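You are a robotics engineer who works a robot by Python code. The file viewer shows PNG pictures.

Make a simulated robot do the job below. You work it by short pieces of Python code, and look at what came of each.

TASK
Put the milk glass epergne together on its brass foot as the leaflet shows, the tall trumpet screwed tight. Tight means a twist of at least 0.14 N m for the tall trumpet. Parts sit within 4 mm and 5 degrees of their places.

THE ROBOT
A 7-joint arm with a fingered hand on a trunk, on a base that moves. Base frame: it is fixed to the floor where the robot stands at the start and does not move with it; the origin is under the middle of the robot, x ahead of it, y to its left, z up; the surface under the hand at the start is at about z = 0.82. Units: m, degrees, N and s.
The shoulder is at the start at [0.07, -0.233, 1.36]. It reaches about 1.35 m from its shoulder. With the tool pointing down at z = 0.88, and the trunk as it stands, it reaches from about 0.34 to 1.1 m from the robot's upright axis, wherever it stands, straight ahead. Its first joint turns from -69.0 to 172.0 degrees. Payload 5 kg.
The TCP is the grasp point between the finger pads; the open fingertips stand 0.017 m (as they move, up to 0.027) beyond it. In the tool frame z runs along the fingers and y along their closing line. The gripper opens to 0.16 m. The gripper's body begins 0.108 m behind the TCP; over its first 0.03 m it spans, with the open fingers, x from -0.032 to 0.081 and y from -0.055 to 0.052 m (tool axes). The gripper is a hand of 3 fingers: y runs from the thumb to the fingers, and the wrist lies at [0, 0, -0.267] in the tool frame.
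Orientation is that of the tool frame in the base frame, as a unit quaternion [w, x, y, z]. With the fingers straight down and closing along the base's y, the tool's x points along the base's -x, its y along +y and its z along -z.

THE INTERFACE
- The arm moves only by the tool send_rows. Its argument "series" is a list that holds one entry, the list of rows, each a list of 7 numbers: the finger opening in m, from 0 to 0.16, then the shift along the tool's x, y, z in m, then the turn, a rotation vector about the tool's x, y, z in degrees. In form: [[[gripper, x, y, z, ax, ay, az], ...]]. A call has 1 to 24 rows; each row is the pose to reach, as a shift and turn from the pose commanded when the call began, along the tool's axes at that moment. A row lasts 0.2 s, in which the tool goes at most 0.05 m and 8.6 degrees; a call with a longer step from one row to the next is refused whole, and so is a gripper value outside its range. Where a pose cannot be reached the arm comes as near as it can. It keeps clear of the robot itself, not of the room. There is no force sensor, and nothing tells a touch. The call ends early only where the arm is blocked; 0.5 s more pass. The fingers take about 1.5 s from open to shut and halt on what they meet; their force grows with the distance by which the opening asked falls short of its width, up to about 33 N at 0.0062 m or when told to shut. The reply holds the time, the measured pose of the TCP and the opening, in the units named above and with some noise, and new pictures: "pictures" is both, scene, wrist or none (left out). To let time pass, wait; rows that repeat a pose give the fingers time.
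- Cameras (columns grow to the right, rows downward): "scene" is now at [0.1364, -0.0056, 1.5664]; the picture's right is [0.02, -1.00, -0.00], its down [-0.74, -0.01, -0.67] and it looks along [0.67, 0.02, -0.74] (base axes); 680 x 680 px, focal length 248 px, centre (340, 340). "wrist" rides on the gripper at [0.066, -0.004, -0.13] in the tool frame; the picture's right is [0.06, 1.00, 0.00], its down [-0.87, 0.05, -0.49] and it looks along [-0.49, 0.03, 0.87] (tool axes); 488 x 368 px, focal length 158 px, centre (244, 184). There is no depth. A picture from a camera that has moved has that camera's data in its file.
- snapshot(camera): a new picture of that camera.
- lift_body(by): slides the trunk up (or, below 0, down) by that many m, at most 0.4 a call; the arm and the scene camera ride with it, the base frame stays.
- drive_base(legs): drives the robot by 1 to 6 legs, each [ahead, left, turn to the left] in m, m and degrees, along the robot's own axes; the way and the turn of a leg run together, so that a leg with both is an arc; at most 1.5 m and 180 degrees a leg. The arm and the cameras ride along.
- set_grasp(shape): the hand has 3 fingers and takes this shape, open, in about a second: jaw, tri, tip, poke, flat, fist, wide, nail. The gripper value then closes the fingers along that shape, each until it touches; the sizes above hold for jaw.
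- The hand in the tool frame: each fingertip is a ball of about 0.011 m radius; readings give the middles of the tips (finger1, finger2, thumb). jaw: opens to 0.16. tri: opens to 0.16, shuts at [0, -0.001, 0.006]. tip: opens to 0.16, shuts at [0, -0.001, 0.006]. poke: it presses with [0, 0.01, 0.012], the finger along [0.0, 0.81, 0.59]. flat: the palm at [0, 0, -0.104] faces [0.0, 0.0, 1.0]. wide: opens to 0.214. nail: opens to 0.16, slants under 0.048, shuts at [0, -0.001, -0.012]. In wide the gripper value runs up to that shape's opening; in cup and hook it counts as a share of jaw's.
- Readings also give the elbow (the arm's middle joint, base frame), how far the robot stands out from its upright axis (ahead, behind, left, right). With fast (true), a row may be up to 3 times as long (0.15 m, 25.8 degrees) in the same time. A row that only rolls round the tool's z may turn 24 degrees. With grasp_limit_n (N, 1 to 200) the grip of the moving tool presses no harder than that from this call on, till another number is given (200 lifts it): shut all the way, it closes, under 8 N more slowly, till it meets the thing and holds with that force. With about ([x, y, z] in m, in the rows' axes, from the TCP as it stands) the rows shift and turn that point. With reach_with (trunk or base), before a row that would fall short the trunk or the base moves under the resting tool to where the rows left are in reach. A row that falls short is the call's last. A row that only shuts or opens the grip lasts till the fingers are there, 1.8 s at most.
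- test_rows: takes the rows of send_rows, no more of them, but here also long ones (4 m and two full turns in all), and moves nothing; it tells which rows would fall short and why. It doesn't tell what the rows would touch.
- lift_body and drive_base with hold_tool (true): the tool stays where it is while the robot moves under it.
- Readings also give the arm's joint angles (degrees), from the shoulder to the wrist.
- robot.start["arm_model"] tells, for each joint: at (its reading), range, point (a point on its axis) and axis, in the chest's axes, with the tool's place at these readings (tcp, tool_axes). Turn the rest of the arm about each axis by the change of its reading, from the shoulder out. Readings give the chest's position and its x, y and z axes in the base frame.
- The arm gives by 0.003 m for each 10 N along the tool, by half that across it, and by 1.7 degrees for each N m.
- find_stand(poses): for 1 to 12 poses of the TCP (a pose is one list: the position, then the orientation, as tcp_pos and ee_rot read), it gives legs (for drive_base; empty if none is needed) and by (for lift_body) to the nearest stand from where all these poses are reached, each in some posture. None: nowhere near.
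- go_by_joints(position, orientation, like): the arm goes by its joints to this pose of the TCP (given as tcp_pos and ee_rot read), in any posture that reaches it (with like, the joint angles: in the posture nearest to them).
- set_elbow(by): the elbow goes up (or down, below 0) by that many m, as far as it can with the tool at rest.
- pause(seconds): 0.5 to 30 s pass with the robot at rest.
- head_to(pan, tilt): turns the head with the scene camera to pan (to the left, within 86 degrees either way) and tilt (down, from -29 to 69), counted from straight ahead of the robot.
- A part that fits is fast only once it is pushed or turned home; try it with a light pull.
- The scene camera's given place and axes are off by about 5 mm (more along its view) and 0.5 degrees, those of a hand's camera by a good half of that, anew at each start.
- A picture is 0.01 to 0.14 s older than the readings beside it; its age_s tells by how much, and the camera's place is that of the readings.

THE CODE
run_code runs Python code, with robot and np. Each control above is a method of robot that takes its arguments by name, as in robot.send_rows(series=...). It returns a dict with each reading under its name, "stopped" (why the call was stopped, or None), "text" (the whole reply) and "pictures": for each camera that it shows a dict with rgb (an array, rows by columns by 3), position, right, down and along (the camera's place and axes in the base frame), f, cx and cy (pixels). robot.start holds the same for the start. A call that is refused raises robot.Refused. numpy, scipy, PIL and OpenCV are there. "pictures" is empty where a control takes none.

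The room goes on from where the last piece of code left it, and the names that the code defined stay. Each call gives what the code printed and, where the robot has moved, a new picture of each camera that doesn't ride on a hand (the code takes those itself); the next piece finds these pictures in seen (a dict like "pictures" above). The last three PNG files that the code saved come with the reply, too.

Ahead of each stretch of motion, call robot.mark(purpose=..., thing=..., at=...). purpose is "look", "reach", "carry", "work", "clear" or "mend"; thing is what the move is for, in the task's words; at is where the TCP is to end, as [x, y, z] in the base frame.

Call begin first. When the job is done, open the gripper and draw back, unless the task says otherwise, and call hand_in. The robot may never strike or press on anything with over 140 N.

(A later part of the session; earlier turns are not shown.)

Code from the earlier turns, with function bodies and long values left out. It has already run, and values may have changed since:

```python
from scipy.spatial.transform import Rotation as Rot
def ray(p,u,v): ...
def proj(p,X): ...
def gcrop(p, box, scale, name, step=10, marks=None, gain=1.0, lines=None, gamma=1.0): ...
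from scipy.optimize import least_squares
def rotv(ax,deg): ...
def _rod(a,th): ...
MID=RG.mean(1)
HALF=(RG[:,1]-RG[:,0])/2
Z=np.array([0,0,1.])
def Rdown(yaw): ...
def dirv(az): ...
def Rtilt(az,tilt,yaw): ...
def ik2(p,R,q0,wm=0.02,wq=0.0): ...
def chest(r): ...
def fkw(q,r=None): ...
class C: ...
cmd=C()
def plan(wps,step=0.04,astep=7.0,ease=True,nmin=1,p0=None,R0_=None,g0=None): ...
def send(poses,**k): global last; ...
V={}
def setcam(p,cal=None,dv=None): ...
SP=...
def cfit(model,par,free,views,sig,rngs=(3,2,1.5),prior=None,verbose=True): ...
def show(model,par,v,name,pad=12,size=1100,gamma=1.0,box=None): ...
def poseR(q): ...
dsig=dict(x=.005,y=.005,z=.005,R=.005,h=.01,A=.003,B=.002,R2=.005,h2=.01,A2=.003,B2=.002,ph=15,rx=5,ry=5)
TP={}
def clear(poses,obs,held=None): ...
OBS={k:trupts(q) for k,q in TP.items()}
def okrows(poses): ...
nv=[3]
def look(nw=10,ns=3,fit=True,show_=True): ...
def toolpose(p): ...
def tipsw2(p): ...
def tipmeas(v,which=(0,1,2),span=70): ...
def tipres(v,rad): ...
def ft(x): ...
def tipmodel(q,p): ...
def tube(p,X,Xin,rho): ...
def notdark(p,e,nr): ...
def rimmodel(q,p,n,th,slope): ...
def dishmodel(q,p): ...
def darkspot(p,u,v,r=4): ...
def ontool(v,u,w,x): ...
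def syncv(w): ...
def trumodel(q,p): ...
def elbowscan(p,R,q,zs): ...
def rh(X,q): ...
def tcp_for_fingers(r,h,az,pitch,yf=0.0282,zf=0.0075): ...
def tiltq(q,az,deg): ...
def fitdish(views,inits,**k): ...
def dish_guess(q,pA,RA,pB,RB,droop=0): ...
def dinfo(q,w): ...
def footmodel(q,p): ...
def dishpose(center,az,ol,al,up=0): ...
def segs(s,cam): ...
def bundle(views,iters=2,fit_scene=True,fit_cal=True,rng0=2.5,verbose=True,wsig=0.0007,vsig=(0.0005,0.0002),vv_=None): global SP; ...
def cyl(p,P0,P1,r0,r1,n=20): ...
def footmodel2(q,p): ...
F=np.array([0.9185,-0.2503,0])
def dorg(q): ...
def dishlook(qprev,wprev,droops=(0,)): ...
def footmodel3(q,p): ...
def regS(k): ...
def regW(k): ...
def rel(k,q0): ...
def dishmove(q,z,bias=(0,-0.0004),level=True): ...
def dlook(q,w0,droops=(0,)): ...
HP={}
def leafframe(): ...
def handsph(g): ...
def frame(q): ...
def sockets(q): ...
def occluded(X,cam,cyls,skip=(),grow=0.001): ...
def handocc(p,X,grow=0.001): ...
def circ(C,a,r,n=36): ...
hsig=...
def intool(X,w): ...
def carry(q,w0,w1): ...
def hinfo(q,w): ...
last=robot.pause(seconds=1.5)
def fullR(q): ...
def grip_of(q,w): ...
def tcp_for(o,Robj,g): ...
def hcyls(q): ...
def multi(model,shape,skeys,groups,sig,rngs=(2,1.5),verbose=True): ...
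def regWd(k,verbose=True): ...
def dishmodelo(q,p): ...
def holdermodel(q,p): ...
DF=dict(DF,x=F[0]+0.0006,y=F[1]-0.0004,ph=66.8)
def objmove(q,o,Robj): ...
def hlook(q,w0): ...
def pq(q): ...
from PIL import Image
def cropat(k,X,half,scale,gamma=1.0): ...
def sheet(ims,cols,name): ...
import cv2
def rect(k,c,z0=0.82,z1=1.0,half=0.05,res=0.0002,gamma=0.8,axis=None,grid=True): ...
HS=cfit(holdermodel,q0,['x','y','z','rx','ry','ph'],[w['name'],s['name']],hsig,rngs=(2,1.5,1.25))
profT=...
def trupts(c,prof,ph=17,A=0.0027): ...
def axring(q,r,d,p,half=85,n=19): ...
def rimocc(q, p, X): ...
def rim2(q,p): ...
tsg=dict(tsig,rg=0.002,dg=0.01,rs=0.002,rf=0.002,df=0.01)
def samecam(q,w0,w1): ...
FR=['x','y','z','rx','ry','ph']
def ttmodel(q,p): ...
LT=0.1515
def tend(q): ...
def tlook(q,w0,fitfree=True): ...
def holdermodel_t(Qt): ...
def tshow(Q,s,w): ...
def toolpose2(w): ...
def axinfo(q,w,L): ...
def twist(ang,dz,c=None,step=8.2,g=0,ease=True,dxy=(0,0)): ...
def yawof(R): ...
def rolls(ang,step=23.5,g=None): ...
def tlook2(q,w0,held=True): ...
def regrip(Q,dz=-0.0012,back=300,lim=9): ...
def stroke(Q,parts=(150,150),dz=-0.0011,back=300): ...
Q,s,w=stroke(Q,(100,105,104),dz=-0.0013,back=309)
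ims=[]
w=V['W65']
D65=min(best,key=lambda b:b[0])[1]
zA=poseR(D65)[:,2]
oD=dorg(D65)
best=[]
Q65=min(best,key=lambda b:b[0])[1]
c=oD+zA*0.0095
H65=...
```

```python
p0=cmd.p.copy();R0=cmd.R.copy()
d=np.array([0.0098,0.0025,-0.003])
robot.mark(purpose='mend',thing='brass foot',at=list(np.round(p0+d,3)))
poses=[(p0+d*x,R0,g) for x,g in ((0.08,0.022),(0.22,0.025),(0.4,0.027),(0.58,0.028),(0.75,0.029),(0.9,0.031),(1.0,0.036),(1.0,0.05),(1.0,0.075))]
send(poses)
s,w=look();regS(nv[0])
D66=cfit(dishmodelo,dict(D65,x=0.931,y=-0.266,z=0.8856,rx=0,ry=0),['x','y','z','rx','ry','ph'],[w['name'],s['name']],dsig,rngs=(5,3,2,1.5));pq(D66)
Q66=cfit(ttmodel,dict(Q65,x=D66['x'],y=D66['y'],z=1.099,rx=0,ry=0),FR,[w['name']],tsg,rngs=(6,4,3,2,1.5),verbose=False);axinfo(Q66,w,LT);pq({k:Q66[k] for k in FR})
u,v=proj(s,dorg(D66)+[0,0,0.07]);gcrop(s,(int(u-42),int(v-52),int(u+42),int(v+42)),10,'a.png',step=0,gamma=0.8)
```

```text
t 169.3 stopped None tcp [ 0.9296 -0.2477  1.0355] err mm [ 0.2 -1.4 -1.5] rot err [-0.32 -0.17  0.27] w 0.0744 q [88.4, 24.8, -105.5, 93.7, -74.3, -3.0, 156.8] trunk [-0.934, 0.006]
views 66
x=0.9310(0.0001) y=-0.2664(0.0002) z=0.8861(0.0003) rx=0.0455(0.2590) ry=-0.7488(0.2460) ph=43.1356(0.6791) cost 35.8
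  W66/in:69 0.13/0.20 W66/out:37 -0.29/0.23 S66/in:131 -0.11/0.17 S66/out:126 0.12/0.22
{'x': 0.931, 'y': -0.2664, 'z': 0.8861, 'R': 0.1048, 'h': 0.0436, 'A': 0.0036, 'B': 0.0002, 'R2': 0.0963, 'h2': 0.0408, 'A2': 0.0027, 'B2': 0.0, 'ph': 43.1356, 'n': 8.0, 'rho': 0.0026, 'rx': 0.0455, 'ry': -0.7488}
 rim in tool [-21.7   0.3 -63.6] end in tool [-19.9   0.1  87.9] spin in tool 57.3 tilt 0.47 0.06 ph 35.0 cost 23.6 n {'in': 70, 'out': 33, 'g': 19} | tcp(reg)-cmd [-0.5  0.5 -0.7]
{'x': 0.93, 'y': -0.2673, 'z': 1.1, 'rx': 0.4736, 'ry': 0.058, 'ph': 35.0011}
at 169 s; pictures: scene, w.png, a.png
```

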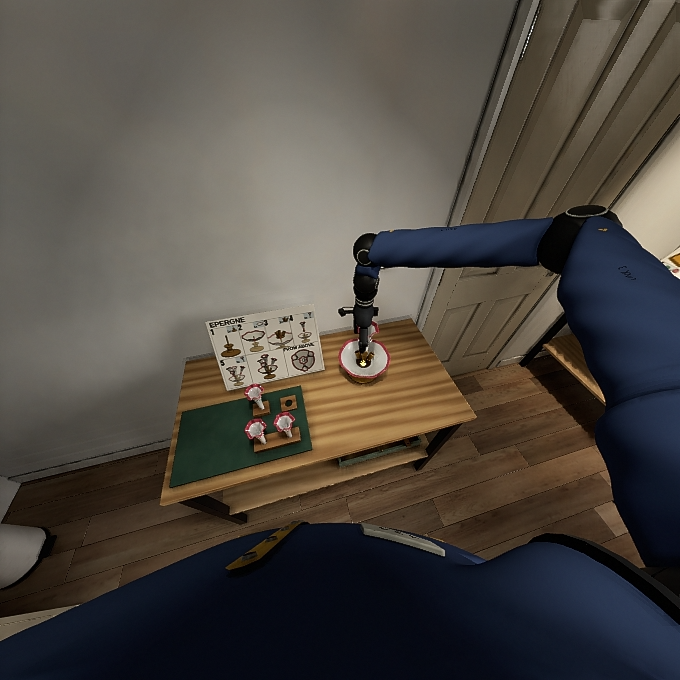

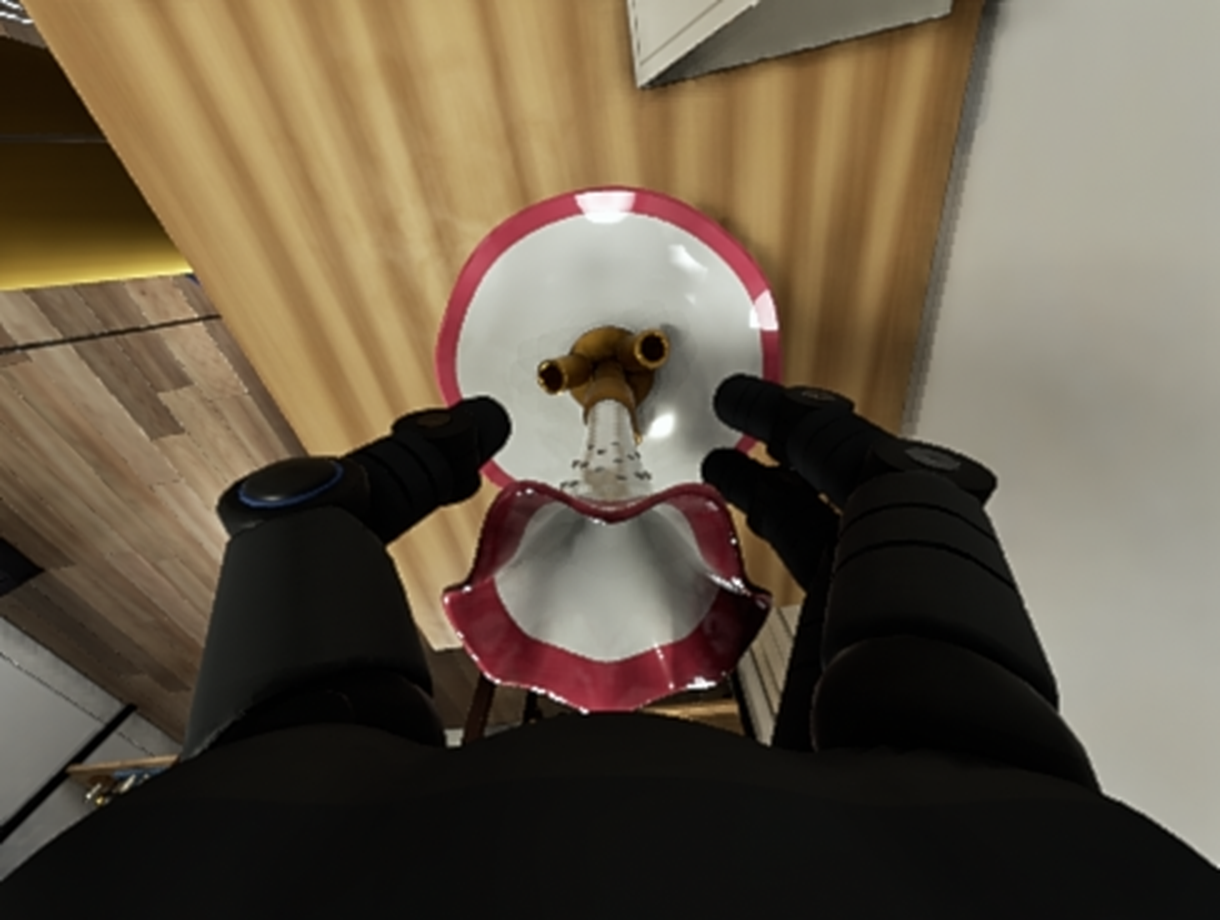

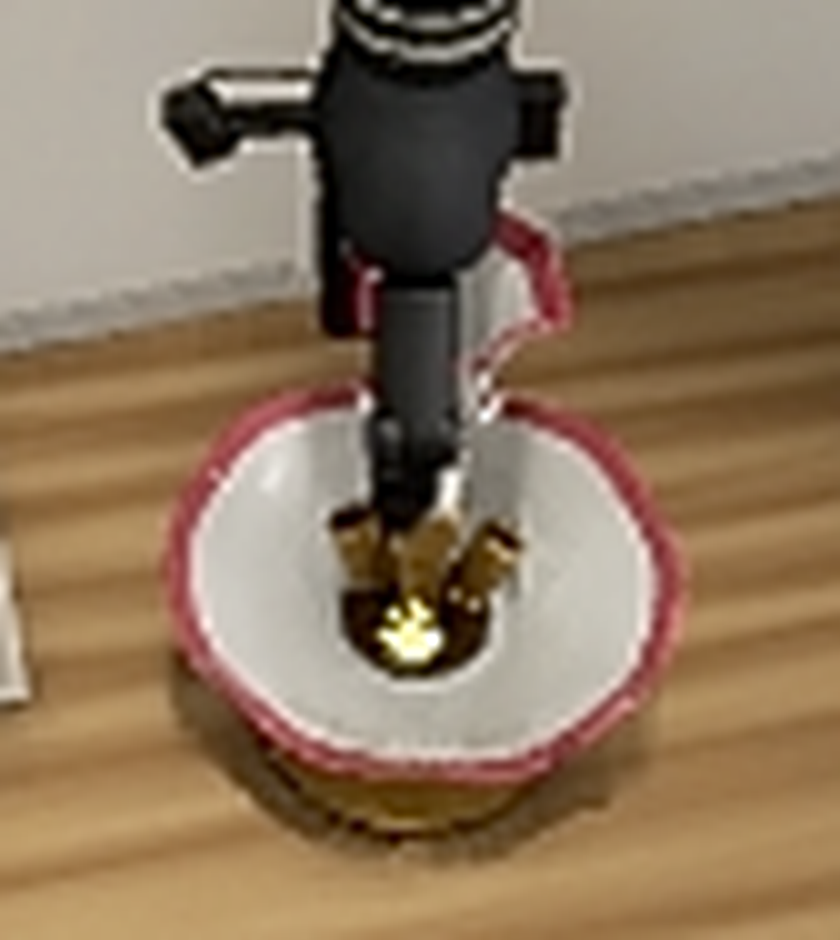

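```python
F0=F.copy();DF0=dict(DF)
Dn=cfit(dishmodelo,dict(D66,rx=0,ry=0,z=0.8856),['x','y','ph'],['W66','S66'],dsig,rngs=(2,1.5));
Ds=cfit(dishmodelo,dict(D66,rx=0,ry=0,z=0.8856),['x','y','ph'],['S66'],dsig,rngs=(2,1.5))
Ds0=cfit(dishmodelo,dict(DF0),['x','y','ph'],['S62','S63','S64'],dsig,rngs=(2,1.5))
dd=dorg(Ds)-dorg(Ds0);print(dd,Ds['ph']-Ds0['ph'])
DF=dict(DF0,x=DF0['x']+dd[0],y=DF0['y']+dd[1],ph=43.2);F=F0+dd*[1,1,0];print(F)
pn=cmd.p+cmd.R@np.array([-0.0209,-0.0003,-0.003]);print(pn,pn-F)
robot.mark(purpose='reach',thing='tall trumpet',at=list(np.round(pn,3)))
y1=yawof(cmd.R)
poses=plan([((cmd.p+pn)/2,Rdown(y1+4),0.10),(pn,Rdown(y1+14),0.10),(pn,Rdown(y1+67),0.10)],step=0.008,astep=8)
PTn=trupts(cmd.p+cmd.R@np.array([-0.0213,0.0003,-0.0636]),profT,35,0.0038)
clear(poses,{'TT':PTn});print(okrows(poses),len(poses))
poses+=[(pn,Rdown(y1+65),0.08),(pn,Rdown(y1+63),0.06)]
send(poses)
s,w=look(show_=False);regS(nv[0]);regWd(nv[0])
Q67=cfit(ttmodel,Q66,FR,[w['name']],tsg,rngs=(6,4,3,2,1.5),verbose=False);axinfo(Q67,w,LT);print((dorg(Q67)-F)*1000,(tend(Q67)-F)*1000);w67=w
show(ttmodel,Q67,w['name'],'a.png',size=900,pad=40,gamma=0.7)
```

```text
x=0.9307(0.0001) y=-0.2664(0.0001) ph=43.1877(0.6924) cost 39.1
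  W66/in:69 0.14/0.18 W66/out:38 -0.27/0.21 S66/in:131 -0.01/0.17 S66/out:126 0.27/0.24
x=0.9307(0.0003) y=-0.2673(0.0002) ph=41.9421(1.2898) cost 14.8
  S66/in:131 -0.01/0.12 S66/out:126 0.24/0.11
x=0.9195(0.0002) y=-0.2506(0.0001) ph=67.1232(0.7784) cost 40.9
  S62/in:120 -0.01/0.13 S62/out:120 0.22/0.10 S63/in:131 -0.02/0.13 S63/out:129 0.21/0.10 S64/in:117 -0.05/0.12 S64/out:117 0.24/0.11
[ 0.0111 -0.0168  0.    ] -25.18114136843146
[ 0.9296 -0.2671  0.    ]
[ 0.9298 -0.2672  1.04  ] [ 0.0002 -0.0001  1.04  ]
{'TT': (0.002, 0)}
OK 11
t 172.4 stopped None tcp [ 0.9296 -0.2692  1.0377] err mm [-0.2 -2.  -2.3] rot err [0.02 0.11 0.4 ] w 0.0658 q [94.3, 25.4, -113.4, 95.7, -68.3, 1.5, 94.8] trunk [-0.934, 0.006]
views 67
regW 67 [-0.1 -0.4  1.3] dish ph 42.1 n 118 17.2
 rim in tool [ -1.4   2.  -60.6] end in tool [-0.2  2.1 90.9] spin in tool 120.7 tilt 0.1 0.6 ph 34.7 cost 33.9 n {'in': 62, 'out': 56, 'g': 19} | tcp(reg)-cmd [-1.6 -1.4 -1.2]
[   0.9356   -0.1787 1099.3605] [ -0.6558   0.0866 947.8691]
at 172 s; pictures: scene, a.png
```

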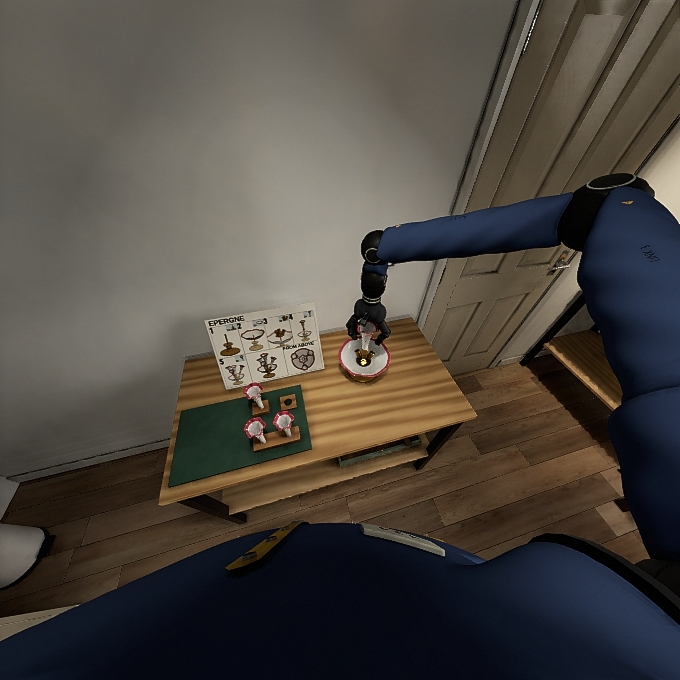

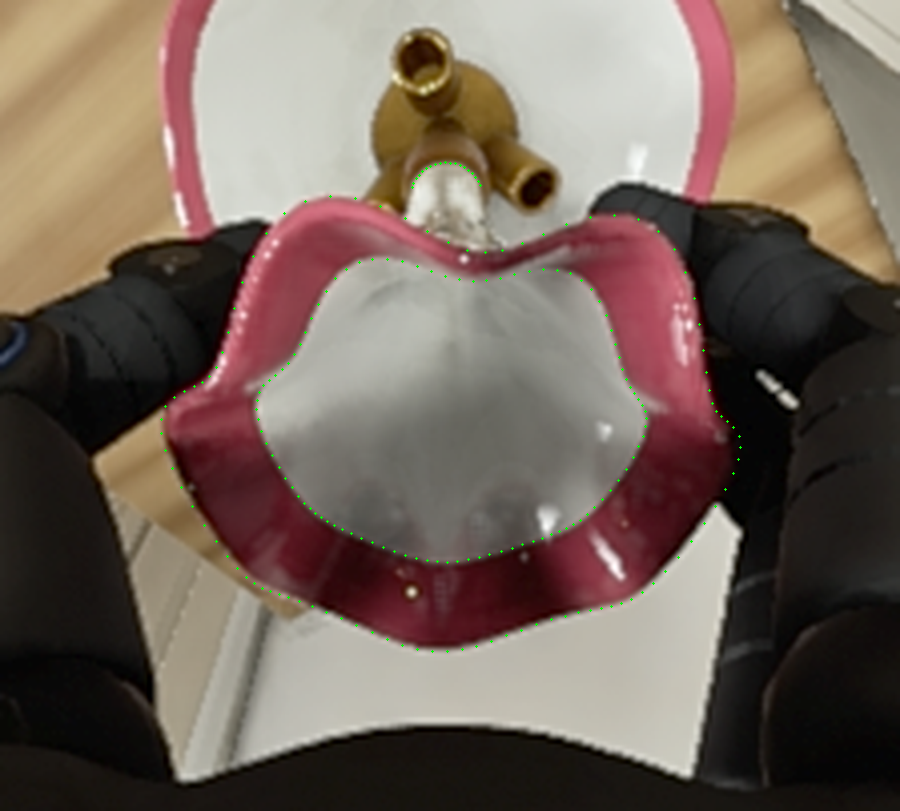

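```python
robot.mark(purpose='work',thing='tall trumpet',at=list(np.round(cmd.p+[0,0,-0.003],3)))
p1=cmd.p+cmd.R@np.array([-0.001,0,0]);R1=cmd.R@rotv([0,0,1],1.0)
send([(p1,R1,0.045),(p1,R1,0.0)],grasp_limit_n=26)
Q68,s,w68,sl=tlook2(Q67,w67,held=False)
gcrop(w68,(0,0,488,368),2.5,'w.png',step=0,gamma=0.8)
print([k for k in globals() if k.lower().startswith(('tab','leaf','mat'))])
```

```text
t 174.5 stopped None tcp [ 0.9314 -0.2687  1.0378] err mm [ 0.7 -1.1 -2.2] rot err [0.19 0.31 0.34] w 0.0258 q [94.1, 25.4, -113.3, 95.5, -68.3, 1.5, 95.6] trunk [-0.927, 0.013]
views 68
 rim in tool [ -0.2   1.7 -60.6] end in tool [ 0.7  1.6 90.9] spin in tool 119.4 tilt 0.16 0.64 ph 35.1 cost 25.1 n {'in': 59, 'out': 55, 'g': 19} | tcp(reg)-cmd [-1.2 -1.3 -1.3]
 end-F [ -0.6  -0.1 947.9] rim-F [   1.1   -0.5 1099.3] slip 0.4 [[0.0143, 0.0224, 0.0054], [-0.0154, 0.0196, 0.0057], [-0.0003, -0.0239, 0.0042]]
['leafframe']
at 174 s; pictures: scene, w.png
```

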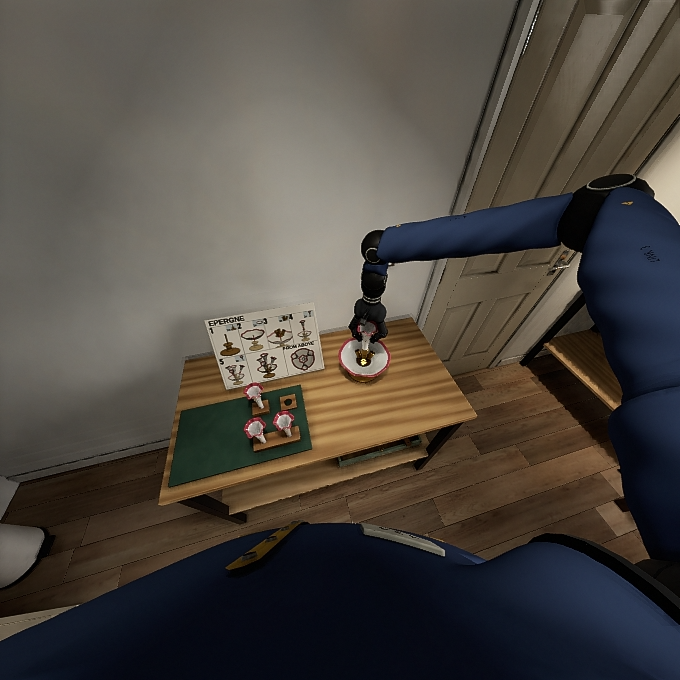

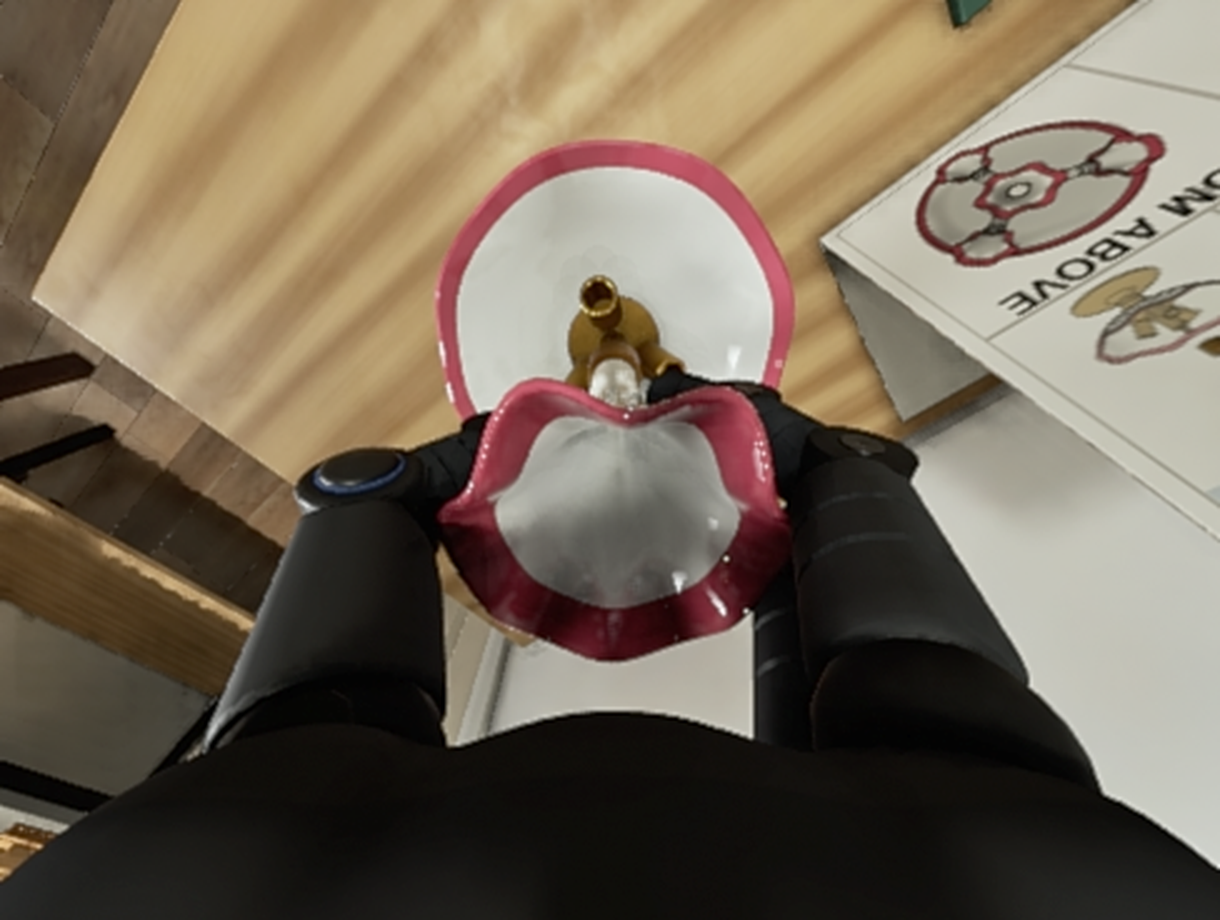

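```python
from scipy.ndimage import gaussian_filter, map_coordinates
def polymask(P):
    m=np.zeros((368,488),np.uint8);cv2.fillPoly(m,[np.round(np.array(P)/2.5).astype(np.int32)],1);return m>0
mT=polymask([(200,30),(1090,30),(810,225),(760,170),(680,125),(560,115),(450,190),(410,290),(400,400),(290,455),(245,450),(30,295),(130,100)])
mF=polymask([(10,30),(140,30),(15,270)])|polymask([(15,330),(250,490),(250,580),(15,450)])
mL=polymask([(850,240),(1130,35),(1185,35),(1185,470)])
print(OBS['leaf'][:3],OBS['leaf'].shape)
```

```text
[[ 0.9309 -0.099   0.8261]
 [ 0.9253 -0.0798  0.8261]
 [ 0.9197 -0.0606  0.8261]] (352, 3)
at 174 s; pictures: none, as the robot has not moved
```

```python
def hp(v):
    if 'hp' not in v:
        g=np.log(v['f32'].mean(2)+15);v['hp']=gaussian_filter(g,0.9)-gaussian_filter(g,4)
    return v['hp']
def refpts(v):
    o,ex,ey=leafframe();nl=np.cross(ex,ey);P=[];I=[];h=hp(v);gy,gx=np.gradient(h);gm=np.hypot(gx,gy)
    for m,(o_,n_) in ((mT,(np.array([0,0,0.8222]),Z)),(mF,(np.zeros(3),Z)),(mL,(o,nl))):
        vv,uu=np.nonzero(m&(gm>0.003));d=v['along']+np.outer((uu+0.5-v['cx'])/v['f'],v['right'])+np.outer((vv+0.5-v['cy'])/v['f'],v['down'])
        t=((o_-v['position'])@n_)/(d@n_);P.append(v['position']+d*t[:,None]);I.append(h[vv,uu])
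    return np.vstack(P),np.concatenate(I)
def camturn(v0,v1,guess):
    P,I=refpts(v0);M0=np.array([v0['right'],v0['down'],v0['along']]).T;c=toolpose2(v0)[0];h=hp(v1)
    def f(x,blur):
        Rr=Rot.from_rotvec(np.radians(x[:3])).as_matrix();pos=c+Rr@(v0['position']-c)+x[3:]/1000;L=(P-pos)@(Rr@M0)
        u=v0['cx']+v0['f']*L[:,0]/L[:,2];w_=v0['cy']+v0['f']*L[:,1]/L[:,2]
        ok=(u>3)&(u<485)&(w_>3)&(w_<365)
        return (map_coordinates(blur,[w_-0.5,u-0.5],order=3,mode='nearest',prefilter=False)-I)*ok
    from scipy.ndimage import spline_filter
    b=spline_filter(h,3);x=np.array([0,0,guess,0,0,0.])
    r=least_squares(f,x,args=(b,),loss='soft_l1',f_scale=0.02,diff_step=None,x_scale=[1,1,1,3,3,3])
    return r.x,np.sqrt(np.mean(r.fun**2))
print('67->68',camturn(w68,w67,1.0))
def twistlook(Qp,wp,total):
    Q,s,w,sl=tlook2(Qp,wp)
    x,e=camturn(w68,w,-total)
    hq=cfit(holdermodel_t(Q),dict(HS,x=F[0],y=F[1],rx=0,ry=0,z=0.8955,ph=HP[-1]),['x','y','ph'],[w['name']],hsig,rngs=(2,1.5,1.25),prior={'x':(F[0],0.0003),'y':(F[1],0.0003)},verbose=False);HP.append(hq['ph'])
    print('  cmd turn',total,'hand turn',np.round(x,3),'rms',round(e,4),'LAG',round(total+x[2],3),'-> N m',round((total+x[2])/1.7,3),'| trumpet ph',round(Q['ph'],2),'holder ph',round(hq['ph'],2))
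    return Q,s,w
HP=[51.3]
hq=cfit(holdermodel_t(Q68),dict(HS,x=F[0],y=F[1],rx=0,ry=0,z=0.8955,ph=51.3),['x','y','ph'],['W68'],hsig,rngs=(2,1.5,1.25),prior={'x':(F[0],0.0003),'y':(F[1],0.0003)});HP.append(hq['ph'])
p1=cmd.p+[0,0,-0.003];Rb=cmd.R.copy();tot=3.0
send([(p1,Rb,0),(p1,Rb@rotv([0,0,1],1.5),0),(p1,Rb@rotv([0,0,1],3.0),0)])
Q,s,w=twistlook(Q68,w68,tot)
```

```text
67->68 (array([-0.0691, -0.0356,  0.9891, -1.0715,  0.0718, -0.021 ]), np.float64(0.035527430049204736))
x=0.9298(0.0001) y=-0.2670(0.0001) ph=52.5307(0.3655) cost 16.4
  W68/df:14 -0.18/0.17 W68/dn:11 0.13/0.15 W68/a0:6 0.38/0.11 W68/i1:21 0.08/0.47 W68/o1:11 -0.07/0.37 W68/a1:2 0.40/0.07 W68/b1:2 0.79/0.00 W68/b2:4 0.75/0.05
t 175.5 stopped None tcp [ 0.9307 -0.2686  1.0372] err mm [-0.  -1.   0.2] rot err [-0.25 -0.05  0.76] w 0.0248 q [93.8, 25.4, -112.9, 95.5, -68.7, 1.1, 98.3] trunk [-0.927, 0.013]
views 69
 rim in tool [ -0.6   1.4 -61.2] end in tool [ 0.7  1.7 90.3] spin in tool 116.8 tilt 0.15 0.61 ph 35.1 cost 26.6 n {'in': 59, 'out': 51, 'g': 19} | tcp(reg)-cmd [-1.3 -1.   1.2]
 end-F [ -0.4  -0.  947.9] rim-F [   1.2   -0.4 1099.4] slip 2.7 [[0.0148, 0.0216, 0.0052], [-0.0154, 0.0196, 0.0057], [-0.0003, -0.0239, 0.0042]]
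  cmd turn 3.0 hand turn [-0.213 -0.175 -2.638 -0.281  0.179 -0.584] rms 0.0195 LAG 0.362 -> N m 0.213 | trumpet ph 35.06 holder ph 52.47
at 176 s; pictures: scene
```

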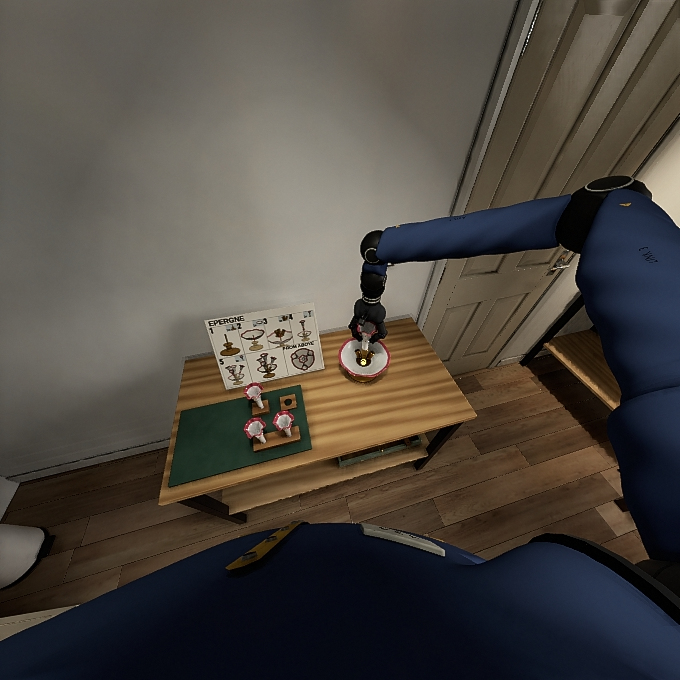

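```python
tot=5.0
send([(p1,Rb@rotv([0,0,1],4.0),0),(p1,Rb@rotv([0,0,1],5.0),0)])
Q,s,w=twistlook(Q,w,tot)
```

```text
t 176.2 stopped None tcp [ 0.9305 -0.2686  1.0369] err mm [-0.2 -1.  -0.1] rot err [-0.03 -0.11  1.09] w 0.0248 q [93.6, 25.6, -112.6, 95.5, -68.8, 0.9, 99.8] trunk [-0.927, 0.013]
views 70
 rim in tool [ -0.8   1.7 -61.4] end in tool [ 0.7  1.5 90.1] spin in tool 115.1 tilt 0.32 0.5 ph 35.1 cost 26.0 n {'in': 54, 'out': 49, 'g': 19} | tcp(reg)-cmd [-1.8 -1.1  0.8]
 end-F [ -0.6   0.1 947.8] rim-F [   0.8   -0.7 1099.3] slip 1.7 [[0.0148, 0.0216, 0.0052], [-0.0154, 0.0196, 0.0057], [-0.0003, -0.0239, 0.0042]]
  cmd turn 5.0 hand turn [-0.027 -0.26  -4.355 -0.441  0.226 -0.794] rms 0.0293 LAG 0.645 -> N m 0.379 | trumpet ph 35.08 holder ph 52.02
at 176 s; pictures: scene
```

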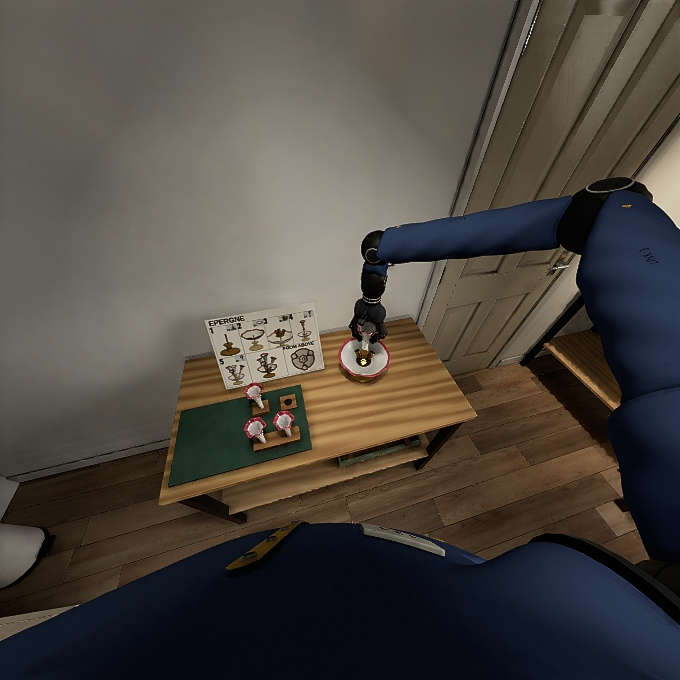

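```python
QTT=Q
sheet([rect(k,(TP[n]['x'],TP[n]['y'])) for k,n in [('W42','T1'),('W38','T2'),('W51','T1')]],3,'a.png')
sheet([rect(k,(TP[n]['x'],TP[n]['y'])) for k,n in [('W7','T3'),('W13','T3'),('W8','T3')]],3,'b.png')
```

```text
at 176 s; pictures: a.png, b.png
```

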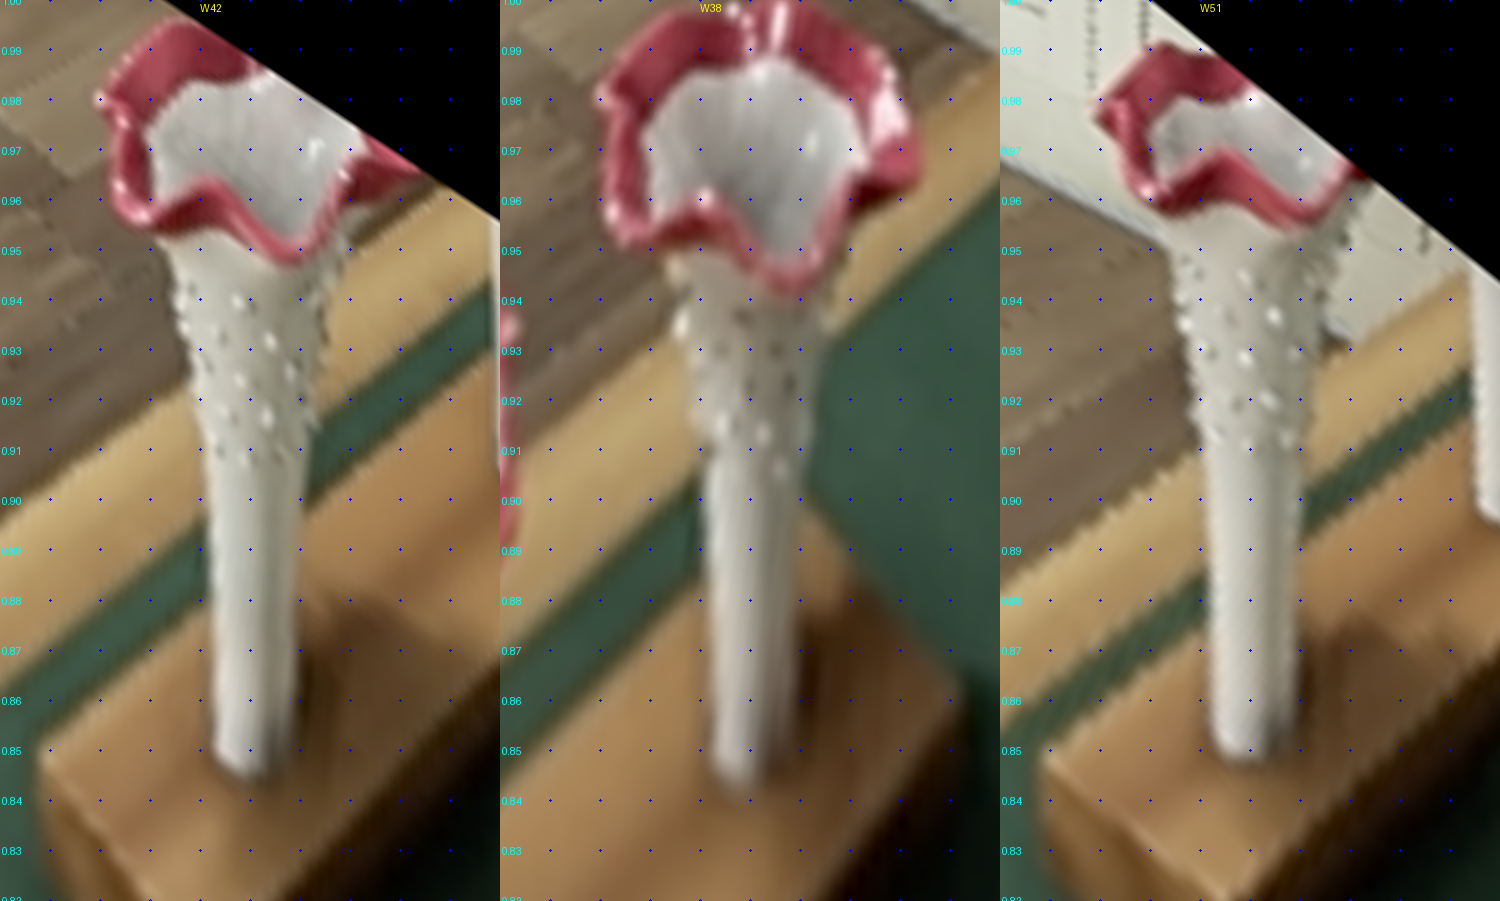

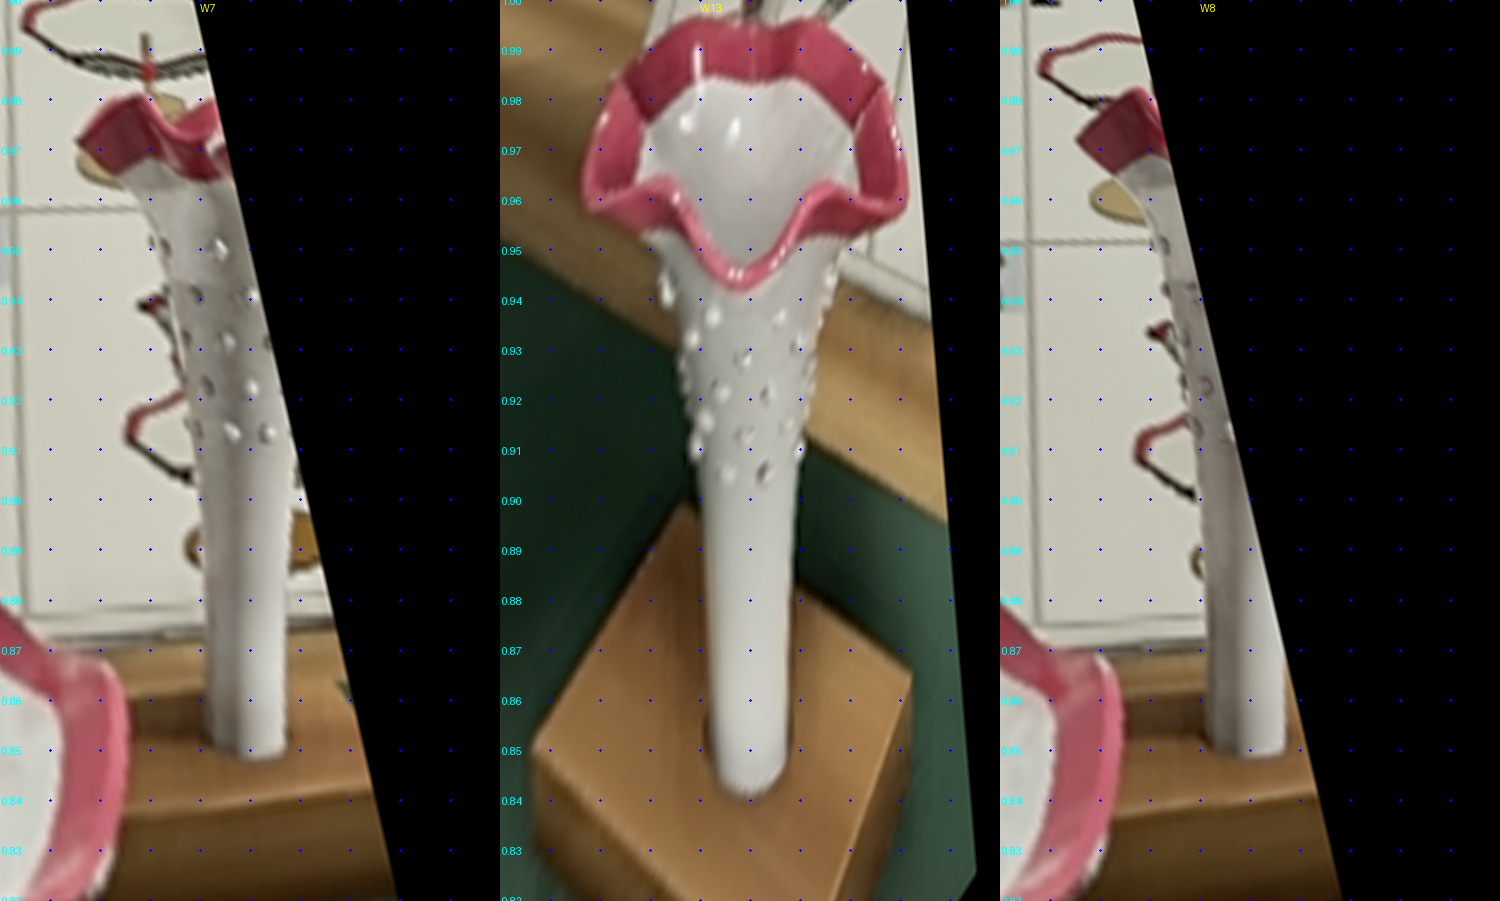

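```python
profS=np.array([(0,0.032),(0.010,0.024),(0.018,0.020),(0.025,0.018),(0.035,0.0155),(0.045,0.0135),(0.055,0.0118),(0.065,0.0105),(0.075,0.0095),(0.095,0.0085),(0.124,0.008),(0.145,0.0078)])
HS2=dict(HS,x=F[0]+0.0001,y=F[1]-0.0002,z=0.8955,rx=0,ry=0,ph=52.3)
SK=sockets(HS2)
OBS['TT']=trupts([F[0],F[1],1.0993],profT,35,0.0038)
OBS['dish']=OBS['dish']+np.r_[(F-F0)[:2],0];OBS.pop('rod',None)
aa=SP['psi'];print(aa,SP)
wall=np.array([1.1*dirv(aa)+b*dirv(aa+90)+[0,0,z] for b in np.arange(-0.9,0.2,0.02) for z in np.arange(0.85,1.7,0.02)]);OBS['wall']=wall
print(MID,HALF)
def armcheck(poses,q0,dxy=(0,0),dz=0):
    c,Rc=chest(last);c=c+[dxy[0],dxy[1],dz];q=np.array(q0,float);qs=[];em=0;P=[]
    for p,R,g in poses:
        q,e,pts=ik2(Rc.T@(p-c),Rc.T@R,q,wq=0.05);qs.append(q);em=max(em,e);P.append(c+pts@Rc.T)
    return np.array(qs),em,np.array(P)
q0=np.array([93,25,-112,95,-69,1,0.])
for k,(m,a) in enumerate(SK):
    az=52.3+120*k
    for nm,yaw in (('outer',az-180),('inner',az)):
        yw=(yaw-72.5+180)%360-180+72.5
        path=[(np.array([F[0],F[1],1.05])*(1-x)+x*(m+a*0.105),Rtilt(az,30*x,yw),0.016) for x in np.linspace(0,1,8)]+[(m+a*s_,Rtilt(az,30,yw),0.016) for s_ in (0.09,0.075,0.06)]+[(m+a*s_,Rtilt(az,30,yw),0.085) for s_ in (0.06,0.09,0.12,0.15)]
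        qq=q0.copy();qq[6]=72.5-yw
        qs,em,P=armcheck(path,qq)
        print(round(az),nm,'yaw',round(yw),'err',round(em,4),'q',np.round(qs[10]),np.round(qs[-1]),'wrist a',np.round((P[:,-1]@dirv(aa)).max(),3),'elbow',np.round(P[-1][3],2))
        clear(path[7:],{k_:OBS[k_] for k_ in ('TT','leaf','wall','dish')})
```

```text
16.1069488410028 {'psi': np.float64(16.1069488410028), 'zt': np.float64(0.8222159158506042), 'af': np.float64(0.5019044614799273), 'ab': np.float64(1.0814442744496113), 'br': np.float64(-0.8817227106706054), 'bl': np.float64(0.2590483934561611), 'ma0': np.float64(0.5423671610835054), 'ma1': np.float64(0.8120978507903617), 'mb0': np.float64(-0.2365671345103554), 'mb1': np.float64(0.23299684968851683), 'mt': np.float64(0.0073884555638179875), 'mpsi': np.float64(-2.1949808997045722e-21), 'la': np.float64(0.8675342938941074), 'lb': np.float64(-0.1444129894559924), 'lz': np.float64(0.8261282046741758), 'lpsi': np.float64(-0.006044528010378595), 'ltilt': np.float64(29.841688341621563), 'lw': np.float64(0.4200083960960861), 'lh': np.float64(0.30000069759933423), 'gy0': np.float64(0.030667914709404588), 'gy1': np.float64(0.16139683663974383), 'gx1': np.float64(0.10779206555408467), 'gx2': np.float64(0.20816614352326107), 'gx3': np.float64(0.3087581495935444), 'gx4': np.float64(0.4089895779890567), 'gx5': np.float64(0.25897348139314347), 'ez': np.float64(-0.0013479796116623055), 'eS': np.float64(0.1700392964650415), 'eW': np.float64(0.13617604075131737), 'gy2': np.float64(0.29340985293056915), 'gx0': np.float64(0.007309146388963483), 'lbn': np.float64(-0.0011668241247834396), 'bev': np.float64(0.00023153667118339073)}
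[52. 62.  0. 73.  0.  0.  0.] [118.  85. 147.  71.  84. 115. 172.]
Traceback (most recent call last):
  File "code127", line 13, in armcheck
    q,e,pts=ik2(Rc.T@(p-c),Rc.T@R,q,wq=0.05);qs.append(q);em=max(em,e);P.append(c+pts@Rc.T)
            ~~~^^^^^^^^^^^^^^^^^^^^^^^^^^^^^
  File "code6", line 12, in ik2
    r=least_squares(f,np.clip((q0-MID)/HALF,-.999,.999),jac,bounds=(-1,1),max_nfev=60)
  File "code6", line 5, in f
    pp,RR,J,pts=fkj(q)
                ~~~^^^
  File "code5", line 8, in fkj
    pts.append(R@PT[i]+t);axs.append(R@AX[i])
                                     ~^~~~~~
ValueError: matmul: Input operand 1 does not have enough dimensions (has 0, gufunc core with signature (n?,k),(k,m?)->(n?,m?) requires 1)
at 176 s; pictures: none, as the robot has not moved
```

```python
am=robot.start['arm_model']
_AM=dict(PT=np.array(am['point']),AX=np.array(am['axis'])/np.linalg.norm(am['axis'],axis=1)[:,None],Q0=np.array(am['at']),T0=np.array(am['tcp']),R0=Rot.from_matrix(np.array(am['tool_axes']).T).as_matrix())
def fkj(q):
    R=np.eye(3);t=np.zeros(3);pts=[];axs=[];A=_AM
    for i in range(7):
        pts.append(R@A['PT'][i]+t);axs.append(R@A['AX'][i])
        Ri=_rod(A['AX'][i],np.radians(q[i]-A['Q0'][i]))
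        t=t+R@(A['PT'][i]-Ri@A['PT'][i]);R=R@Ri
    p=R@A['T0']+t;pts=np.array(pts);axs=np.array(axs)
    return p,R@A['R0'],np.vstack([np.cross(axs,p-pts).T,axs.T]),pts
p_,R_,pts_=fkw(last['joint angles']);print(p_,last['tcp_pos'],np.degrees(Rot.from_matrix(R_@cmd.R.T).as_rotvec()));print(np.round(pts_,3))
OBS['wall']=np.array([1.09*dirv(aa)+b*dirv(aa+90)+[0,0,z] for b in np.arange(-0.9,0.2,0.02) for z in np.arange(0.85,1.7,0.02)])
for k,(m,a) in enumerate(SK):
    az=52.3+120*k
    for nm,yaw in (('outer',az-180),('inner',az)):
        yw=(yaw-72.5+180)%360-180+72.5
        path=[(np.array([F[0],F[1],1.05])*(1-x)+x*(m+a*0.105),Rtilt(az,30*x,yw),0.016) for x in np.linspace(0,1,8)]+[(m+a*s_,Rtilt(az,30,yw),0.016) for s_ in (0.09,0.075,0.06)]+[(m+a*s_,Rtilt(az,30,yw),0.085) for s_ in (0.06,0.09,0.12,0.15)]
        qq=q0.copy();qq[6]=72.5-yw
        qs,em,P=armcheck(path,qq)
        print(round(az),nm,'yaw',round(yw),'err',round(em,4),'q',np.round(qs[10]),np.round(qs[-1]),'wrist a',np.round((P[:,-2]@dirv(aa)).max(),3),'elbow',np.round(P[-1][3],2))
        clear(path[7:],{k_:OBS[k_] for k_ in ('TT','leaf','wall','dish')})
```

```text
[ 0.9277 -0.2652  1.0411] [0.9305, -0.2686, 1.0369] [-0.2638 -0.2297  1.0151]
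[[ 0.227 -0.324  1.538]
 [ 0.228 -0.411  1.538]
 [ 0.38  -0.483  1.547]
 [ 0.75  -0.62   1.556]
 [ 0.925 -0.263  1.402]
 [ 0.927 -0.264  1.308]
 [ 0.927 -0.264  1.253]]
52 outer yaw 232 err 0.016 q [  94.  -11. -147.   57.  -74.   41. -172.] [ 100.  -13. -147.   57.  -74.   46. -172.] wrist a 1.0 elbow [ 0.77 -0.26  1.6 ]
{'TT': (0.028, 3), 'leaf': (0.026, 0), 'wall': (0.023, 7), 'dish': (0.02, 4)}
52 inner yaw 52 err 0.0002 q [  92.  -10. -144.   54.  -78.   38.    4.] [  96.  -16. -147.   47.  -84.   47.   -3.] wrist a 1.017 elbow [ 0.76 -0.24  1.56]
{'TT': (0.028, 3), 'leaf': (0.062, 3), 'wall': (0.023, 7), 'dish': (0.025, 4)}
172 outer yaw -8 err 0.0 q [  91.   23. -123.  116.  -64.  -43.   99.] [  98.   21. -123.  125.  -72.  -39.  112.] wrist a 0.819 elbow [ 0.76 -0.58  1.59]
{'TT': (0.028, 3), 'leaf': (0.153, 4), 'wall': (0.281, 4), 'dish': (0.025, 4)}
172 inner yaw 172 err 0.0 q [  91.   23. -123.  116.  -64.  -43.  -81.] [  98.   21. -123.  125.  -72.  -38.  -68.] wrist a 0.819 elbow [ 0.76 -0.58  1.6 ]
{'TT': (0.028, 3), 'leaf': (0.154, 4), 'wall': (0.292, 4), 'dish': (0.02, 4)}
292 outer yaw 112 err 0.0 q [  84.   37. -109.   81.  -55.   26.  -65.] [  89.   40. -108.   82.  -60.   30.  -67.] wrist a 0.846 elbow [ 0.68 -0.74  1.52]
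{'TT': (0.028, 3), 'leaf': (0.212, 4), 'wall': (0.175, 7), 'dish': (0.02, 4)}
292 inner yaw -68 err 0.0 q [  83.   37. -107.   81.  -56.   25.  115.] [  88.   40. -107.   82.  -61.   29.  113.] wrist a 0.846 elbow [ 0.68 -0.74  1.51]
{'TT': (0.028, 3), 'leaf': (0.201, 4), 'wall': (0.179, 7), 'dish': (0.02, 4)}
at 176 s; pictures: none, as the robot has not moved
```

```python
s=V['S51'];d=ray(s,386,254);na=dirv(aa);nb=dirv(aa+90)
X=s['position']+d*((1.1-s['position']@na)/(d@na));print(X,X@nb)
vs=[]
for k,v in V.items():
    dd_=X-v['position']
    if dd_@v['along']>0.05:
        u,vv=proj(v,X);H_,W_=v['rgb'].shape[:2]
        if 10<u<W_-10 and 10<vv<H_-10: vs.append(k)
print(vs)
print({k:np.round(V[k]['position'],3) for k in vs if k in('S0','S1','S2','S3','S5','S10','S14','S15','S51','S66')})
ks=[k for k in ('S0','S2','S3','S5','S10','S14','S42','S38') if k in vs]
sheet([cropat(k,X,30,6) for k in ks],4,'a.png');print(ks)
```

```text
[ 1.246  -0.3499  1.1977] -0.6818865695031122
['S0', 'S1', 'S2', 'S3', 'W2', 'S4', 'S5', 'S6', 'S7', 'S8', 'S9', 'S10', 'S11', 'S12', 'S13', 'S14', 'S15', 'S16', 'S17', 'S18', 'S19', 'S20', 'S21', 'S22', 'S23', 'S24', 'S25', 'S26', 'S27', 'S28', 'S29', 'S30', 'S31', 'S32', 'S33', 'S34', 'S35', 'S36', 'S37', 'S38', 'S39', 'S40', 'S41', 'S42', 'S43', 'S44', 'S45', 'S46', 'S47', 'S48', 'S49', 'S50', 'S51', 'S52', 'S53', 'S54', 'S55', 'S56', 'S57', 'S58', 'S59', 'S60', 'S61', 'S62', 'S63', 'S64', 'S65', 'S66', 'S67', 'S68', 'S69', 'S70']
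{'S0': array([ 0.137, -0.005,  1.56 ]), 'S1': array([ 0.29 , -0.168,  1.559]), 'S2': array([ 0.289, -0.167,  1.717]), 'S3': array([ 0.29 , -0.165,  1.722]), 'S5': array([0.149, 0.087, 1.722]), 'S10': array([0.15 , 0.088, 1.721]), 'S14': array([ 0.292, -0.185,  1.723]), 'S15': array([ 0.293, -0.186,  1.724]), 'S51': array([ 0.295, -0.183,  1.727]), 'S66': array([ 0.295, -0.182,  1.745])}
['S0', 'S2', 'S3', 'S5', 'S10', 'S14', 'S42', 'S38']
at 176 s; pictures: tmp.png, a.png
```

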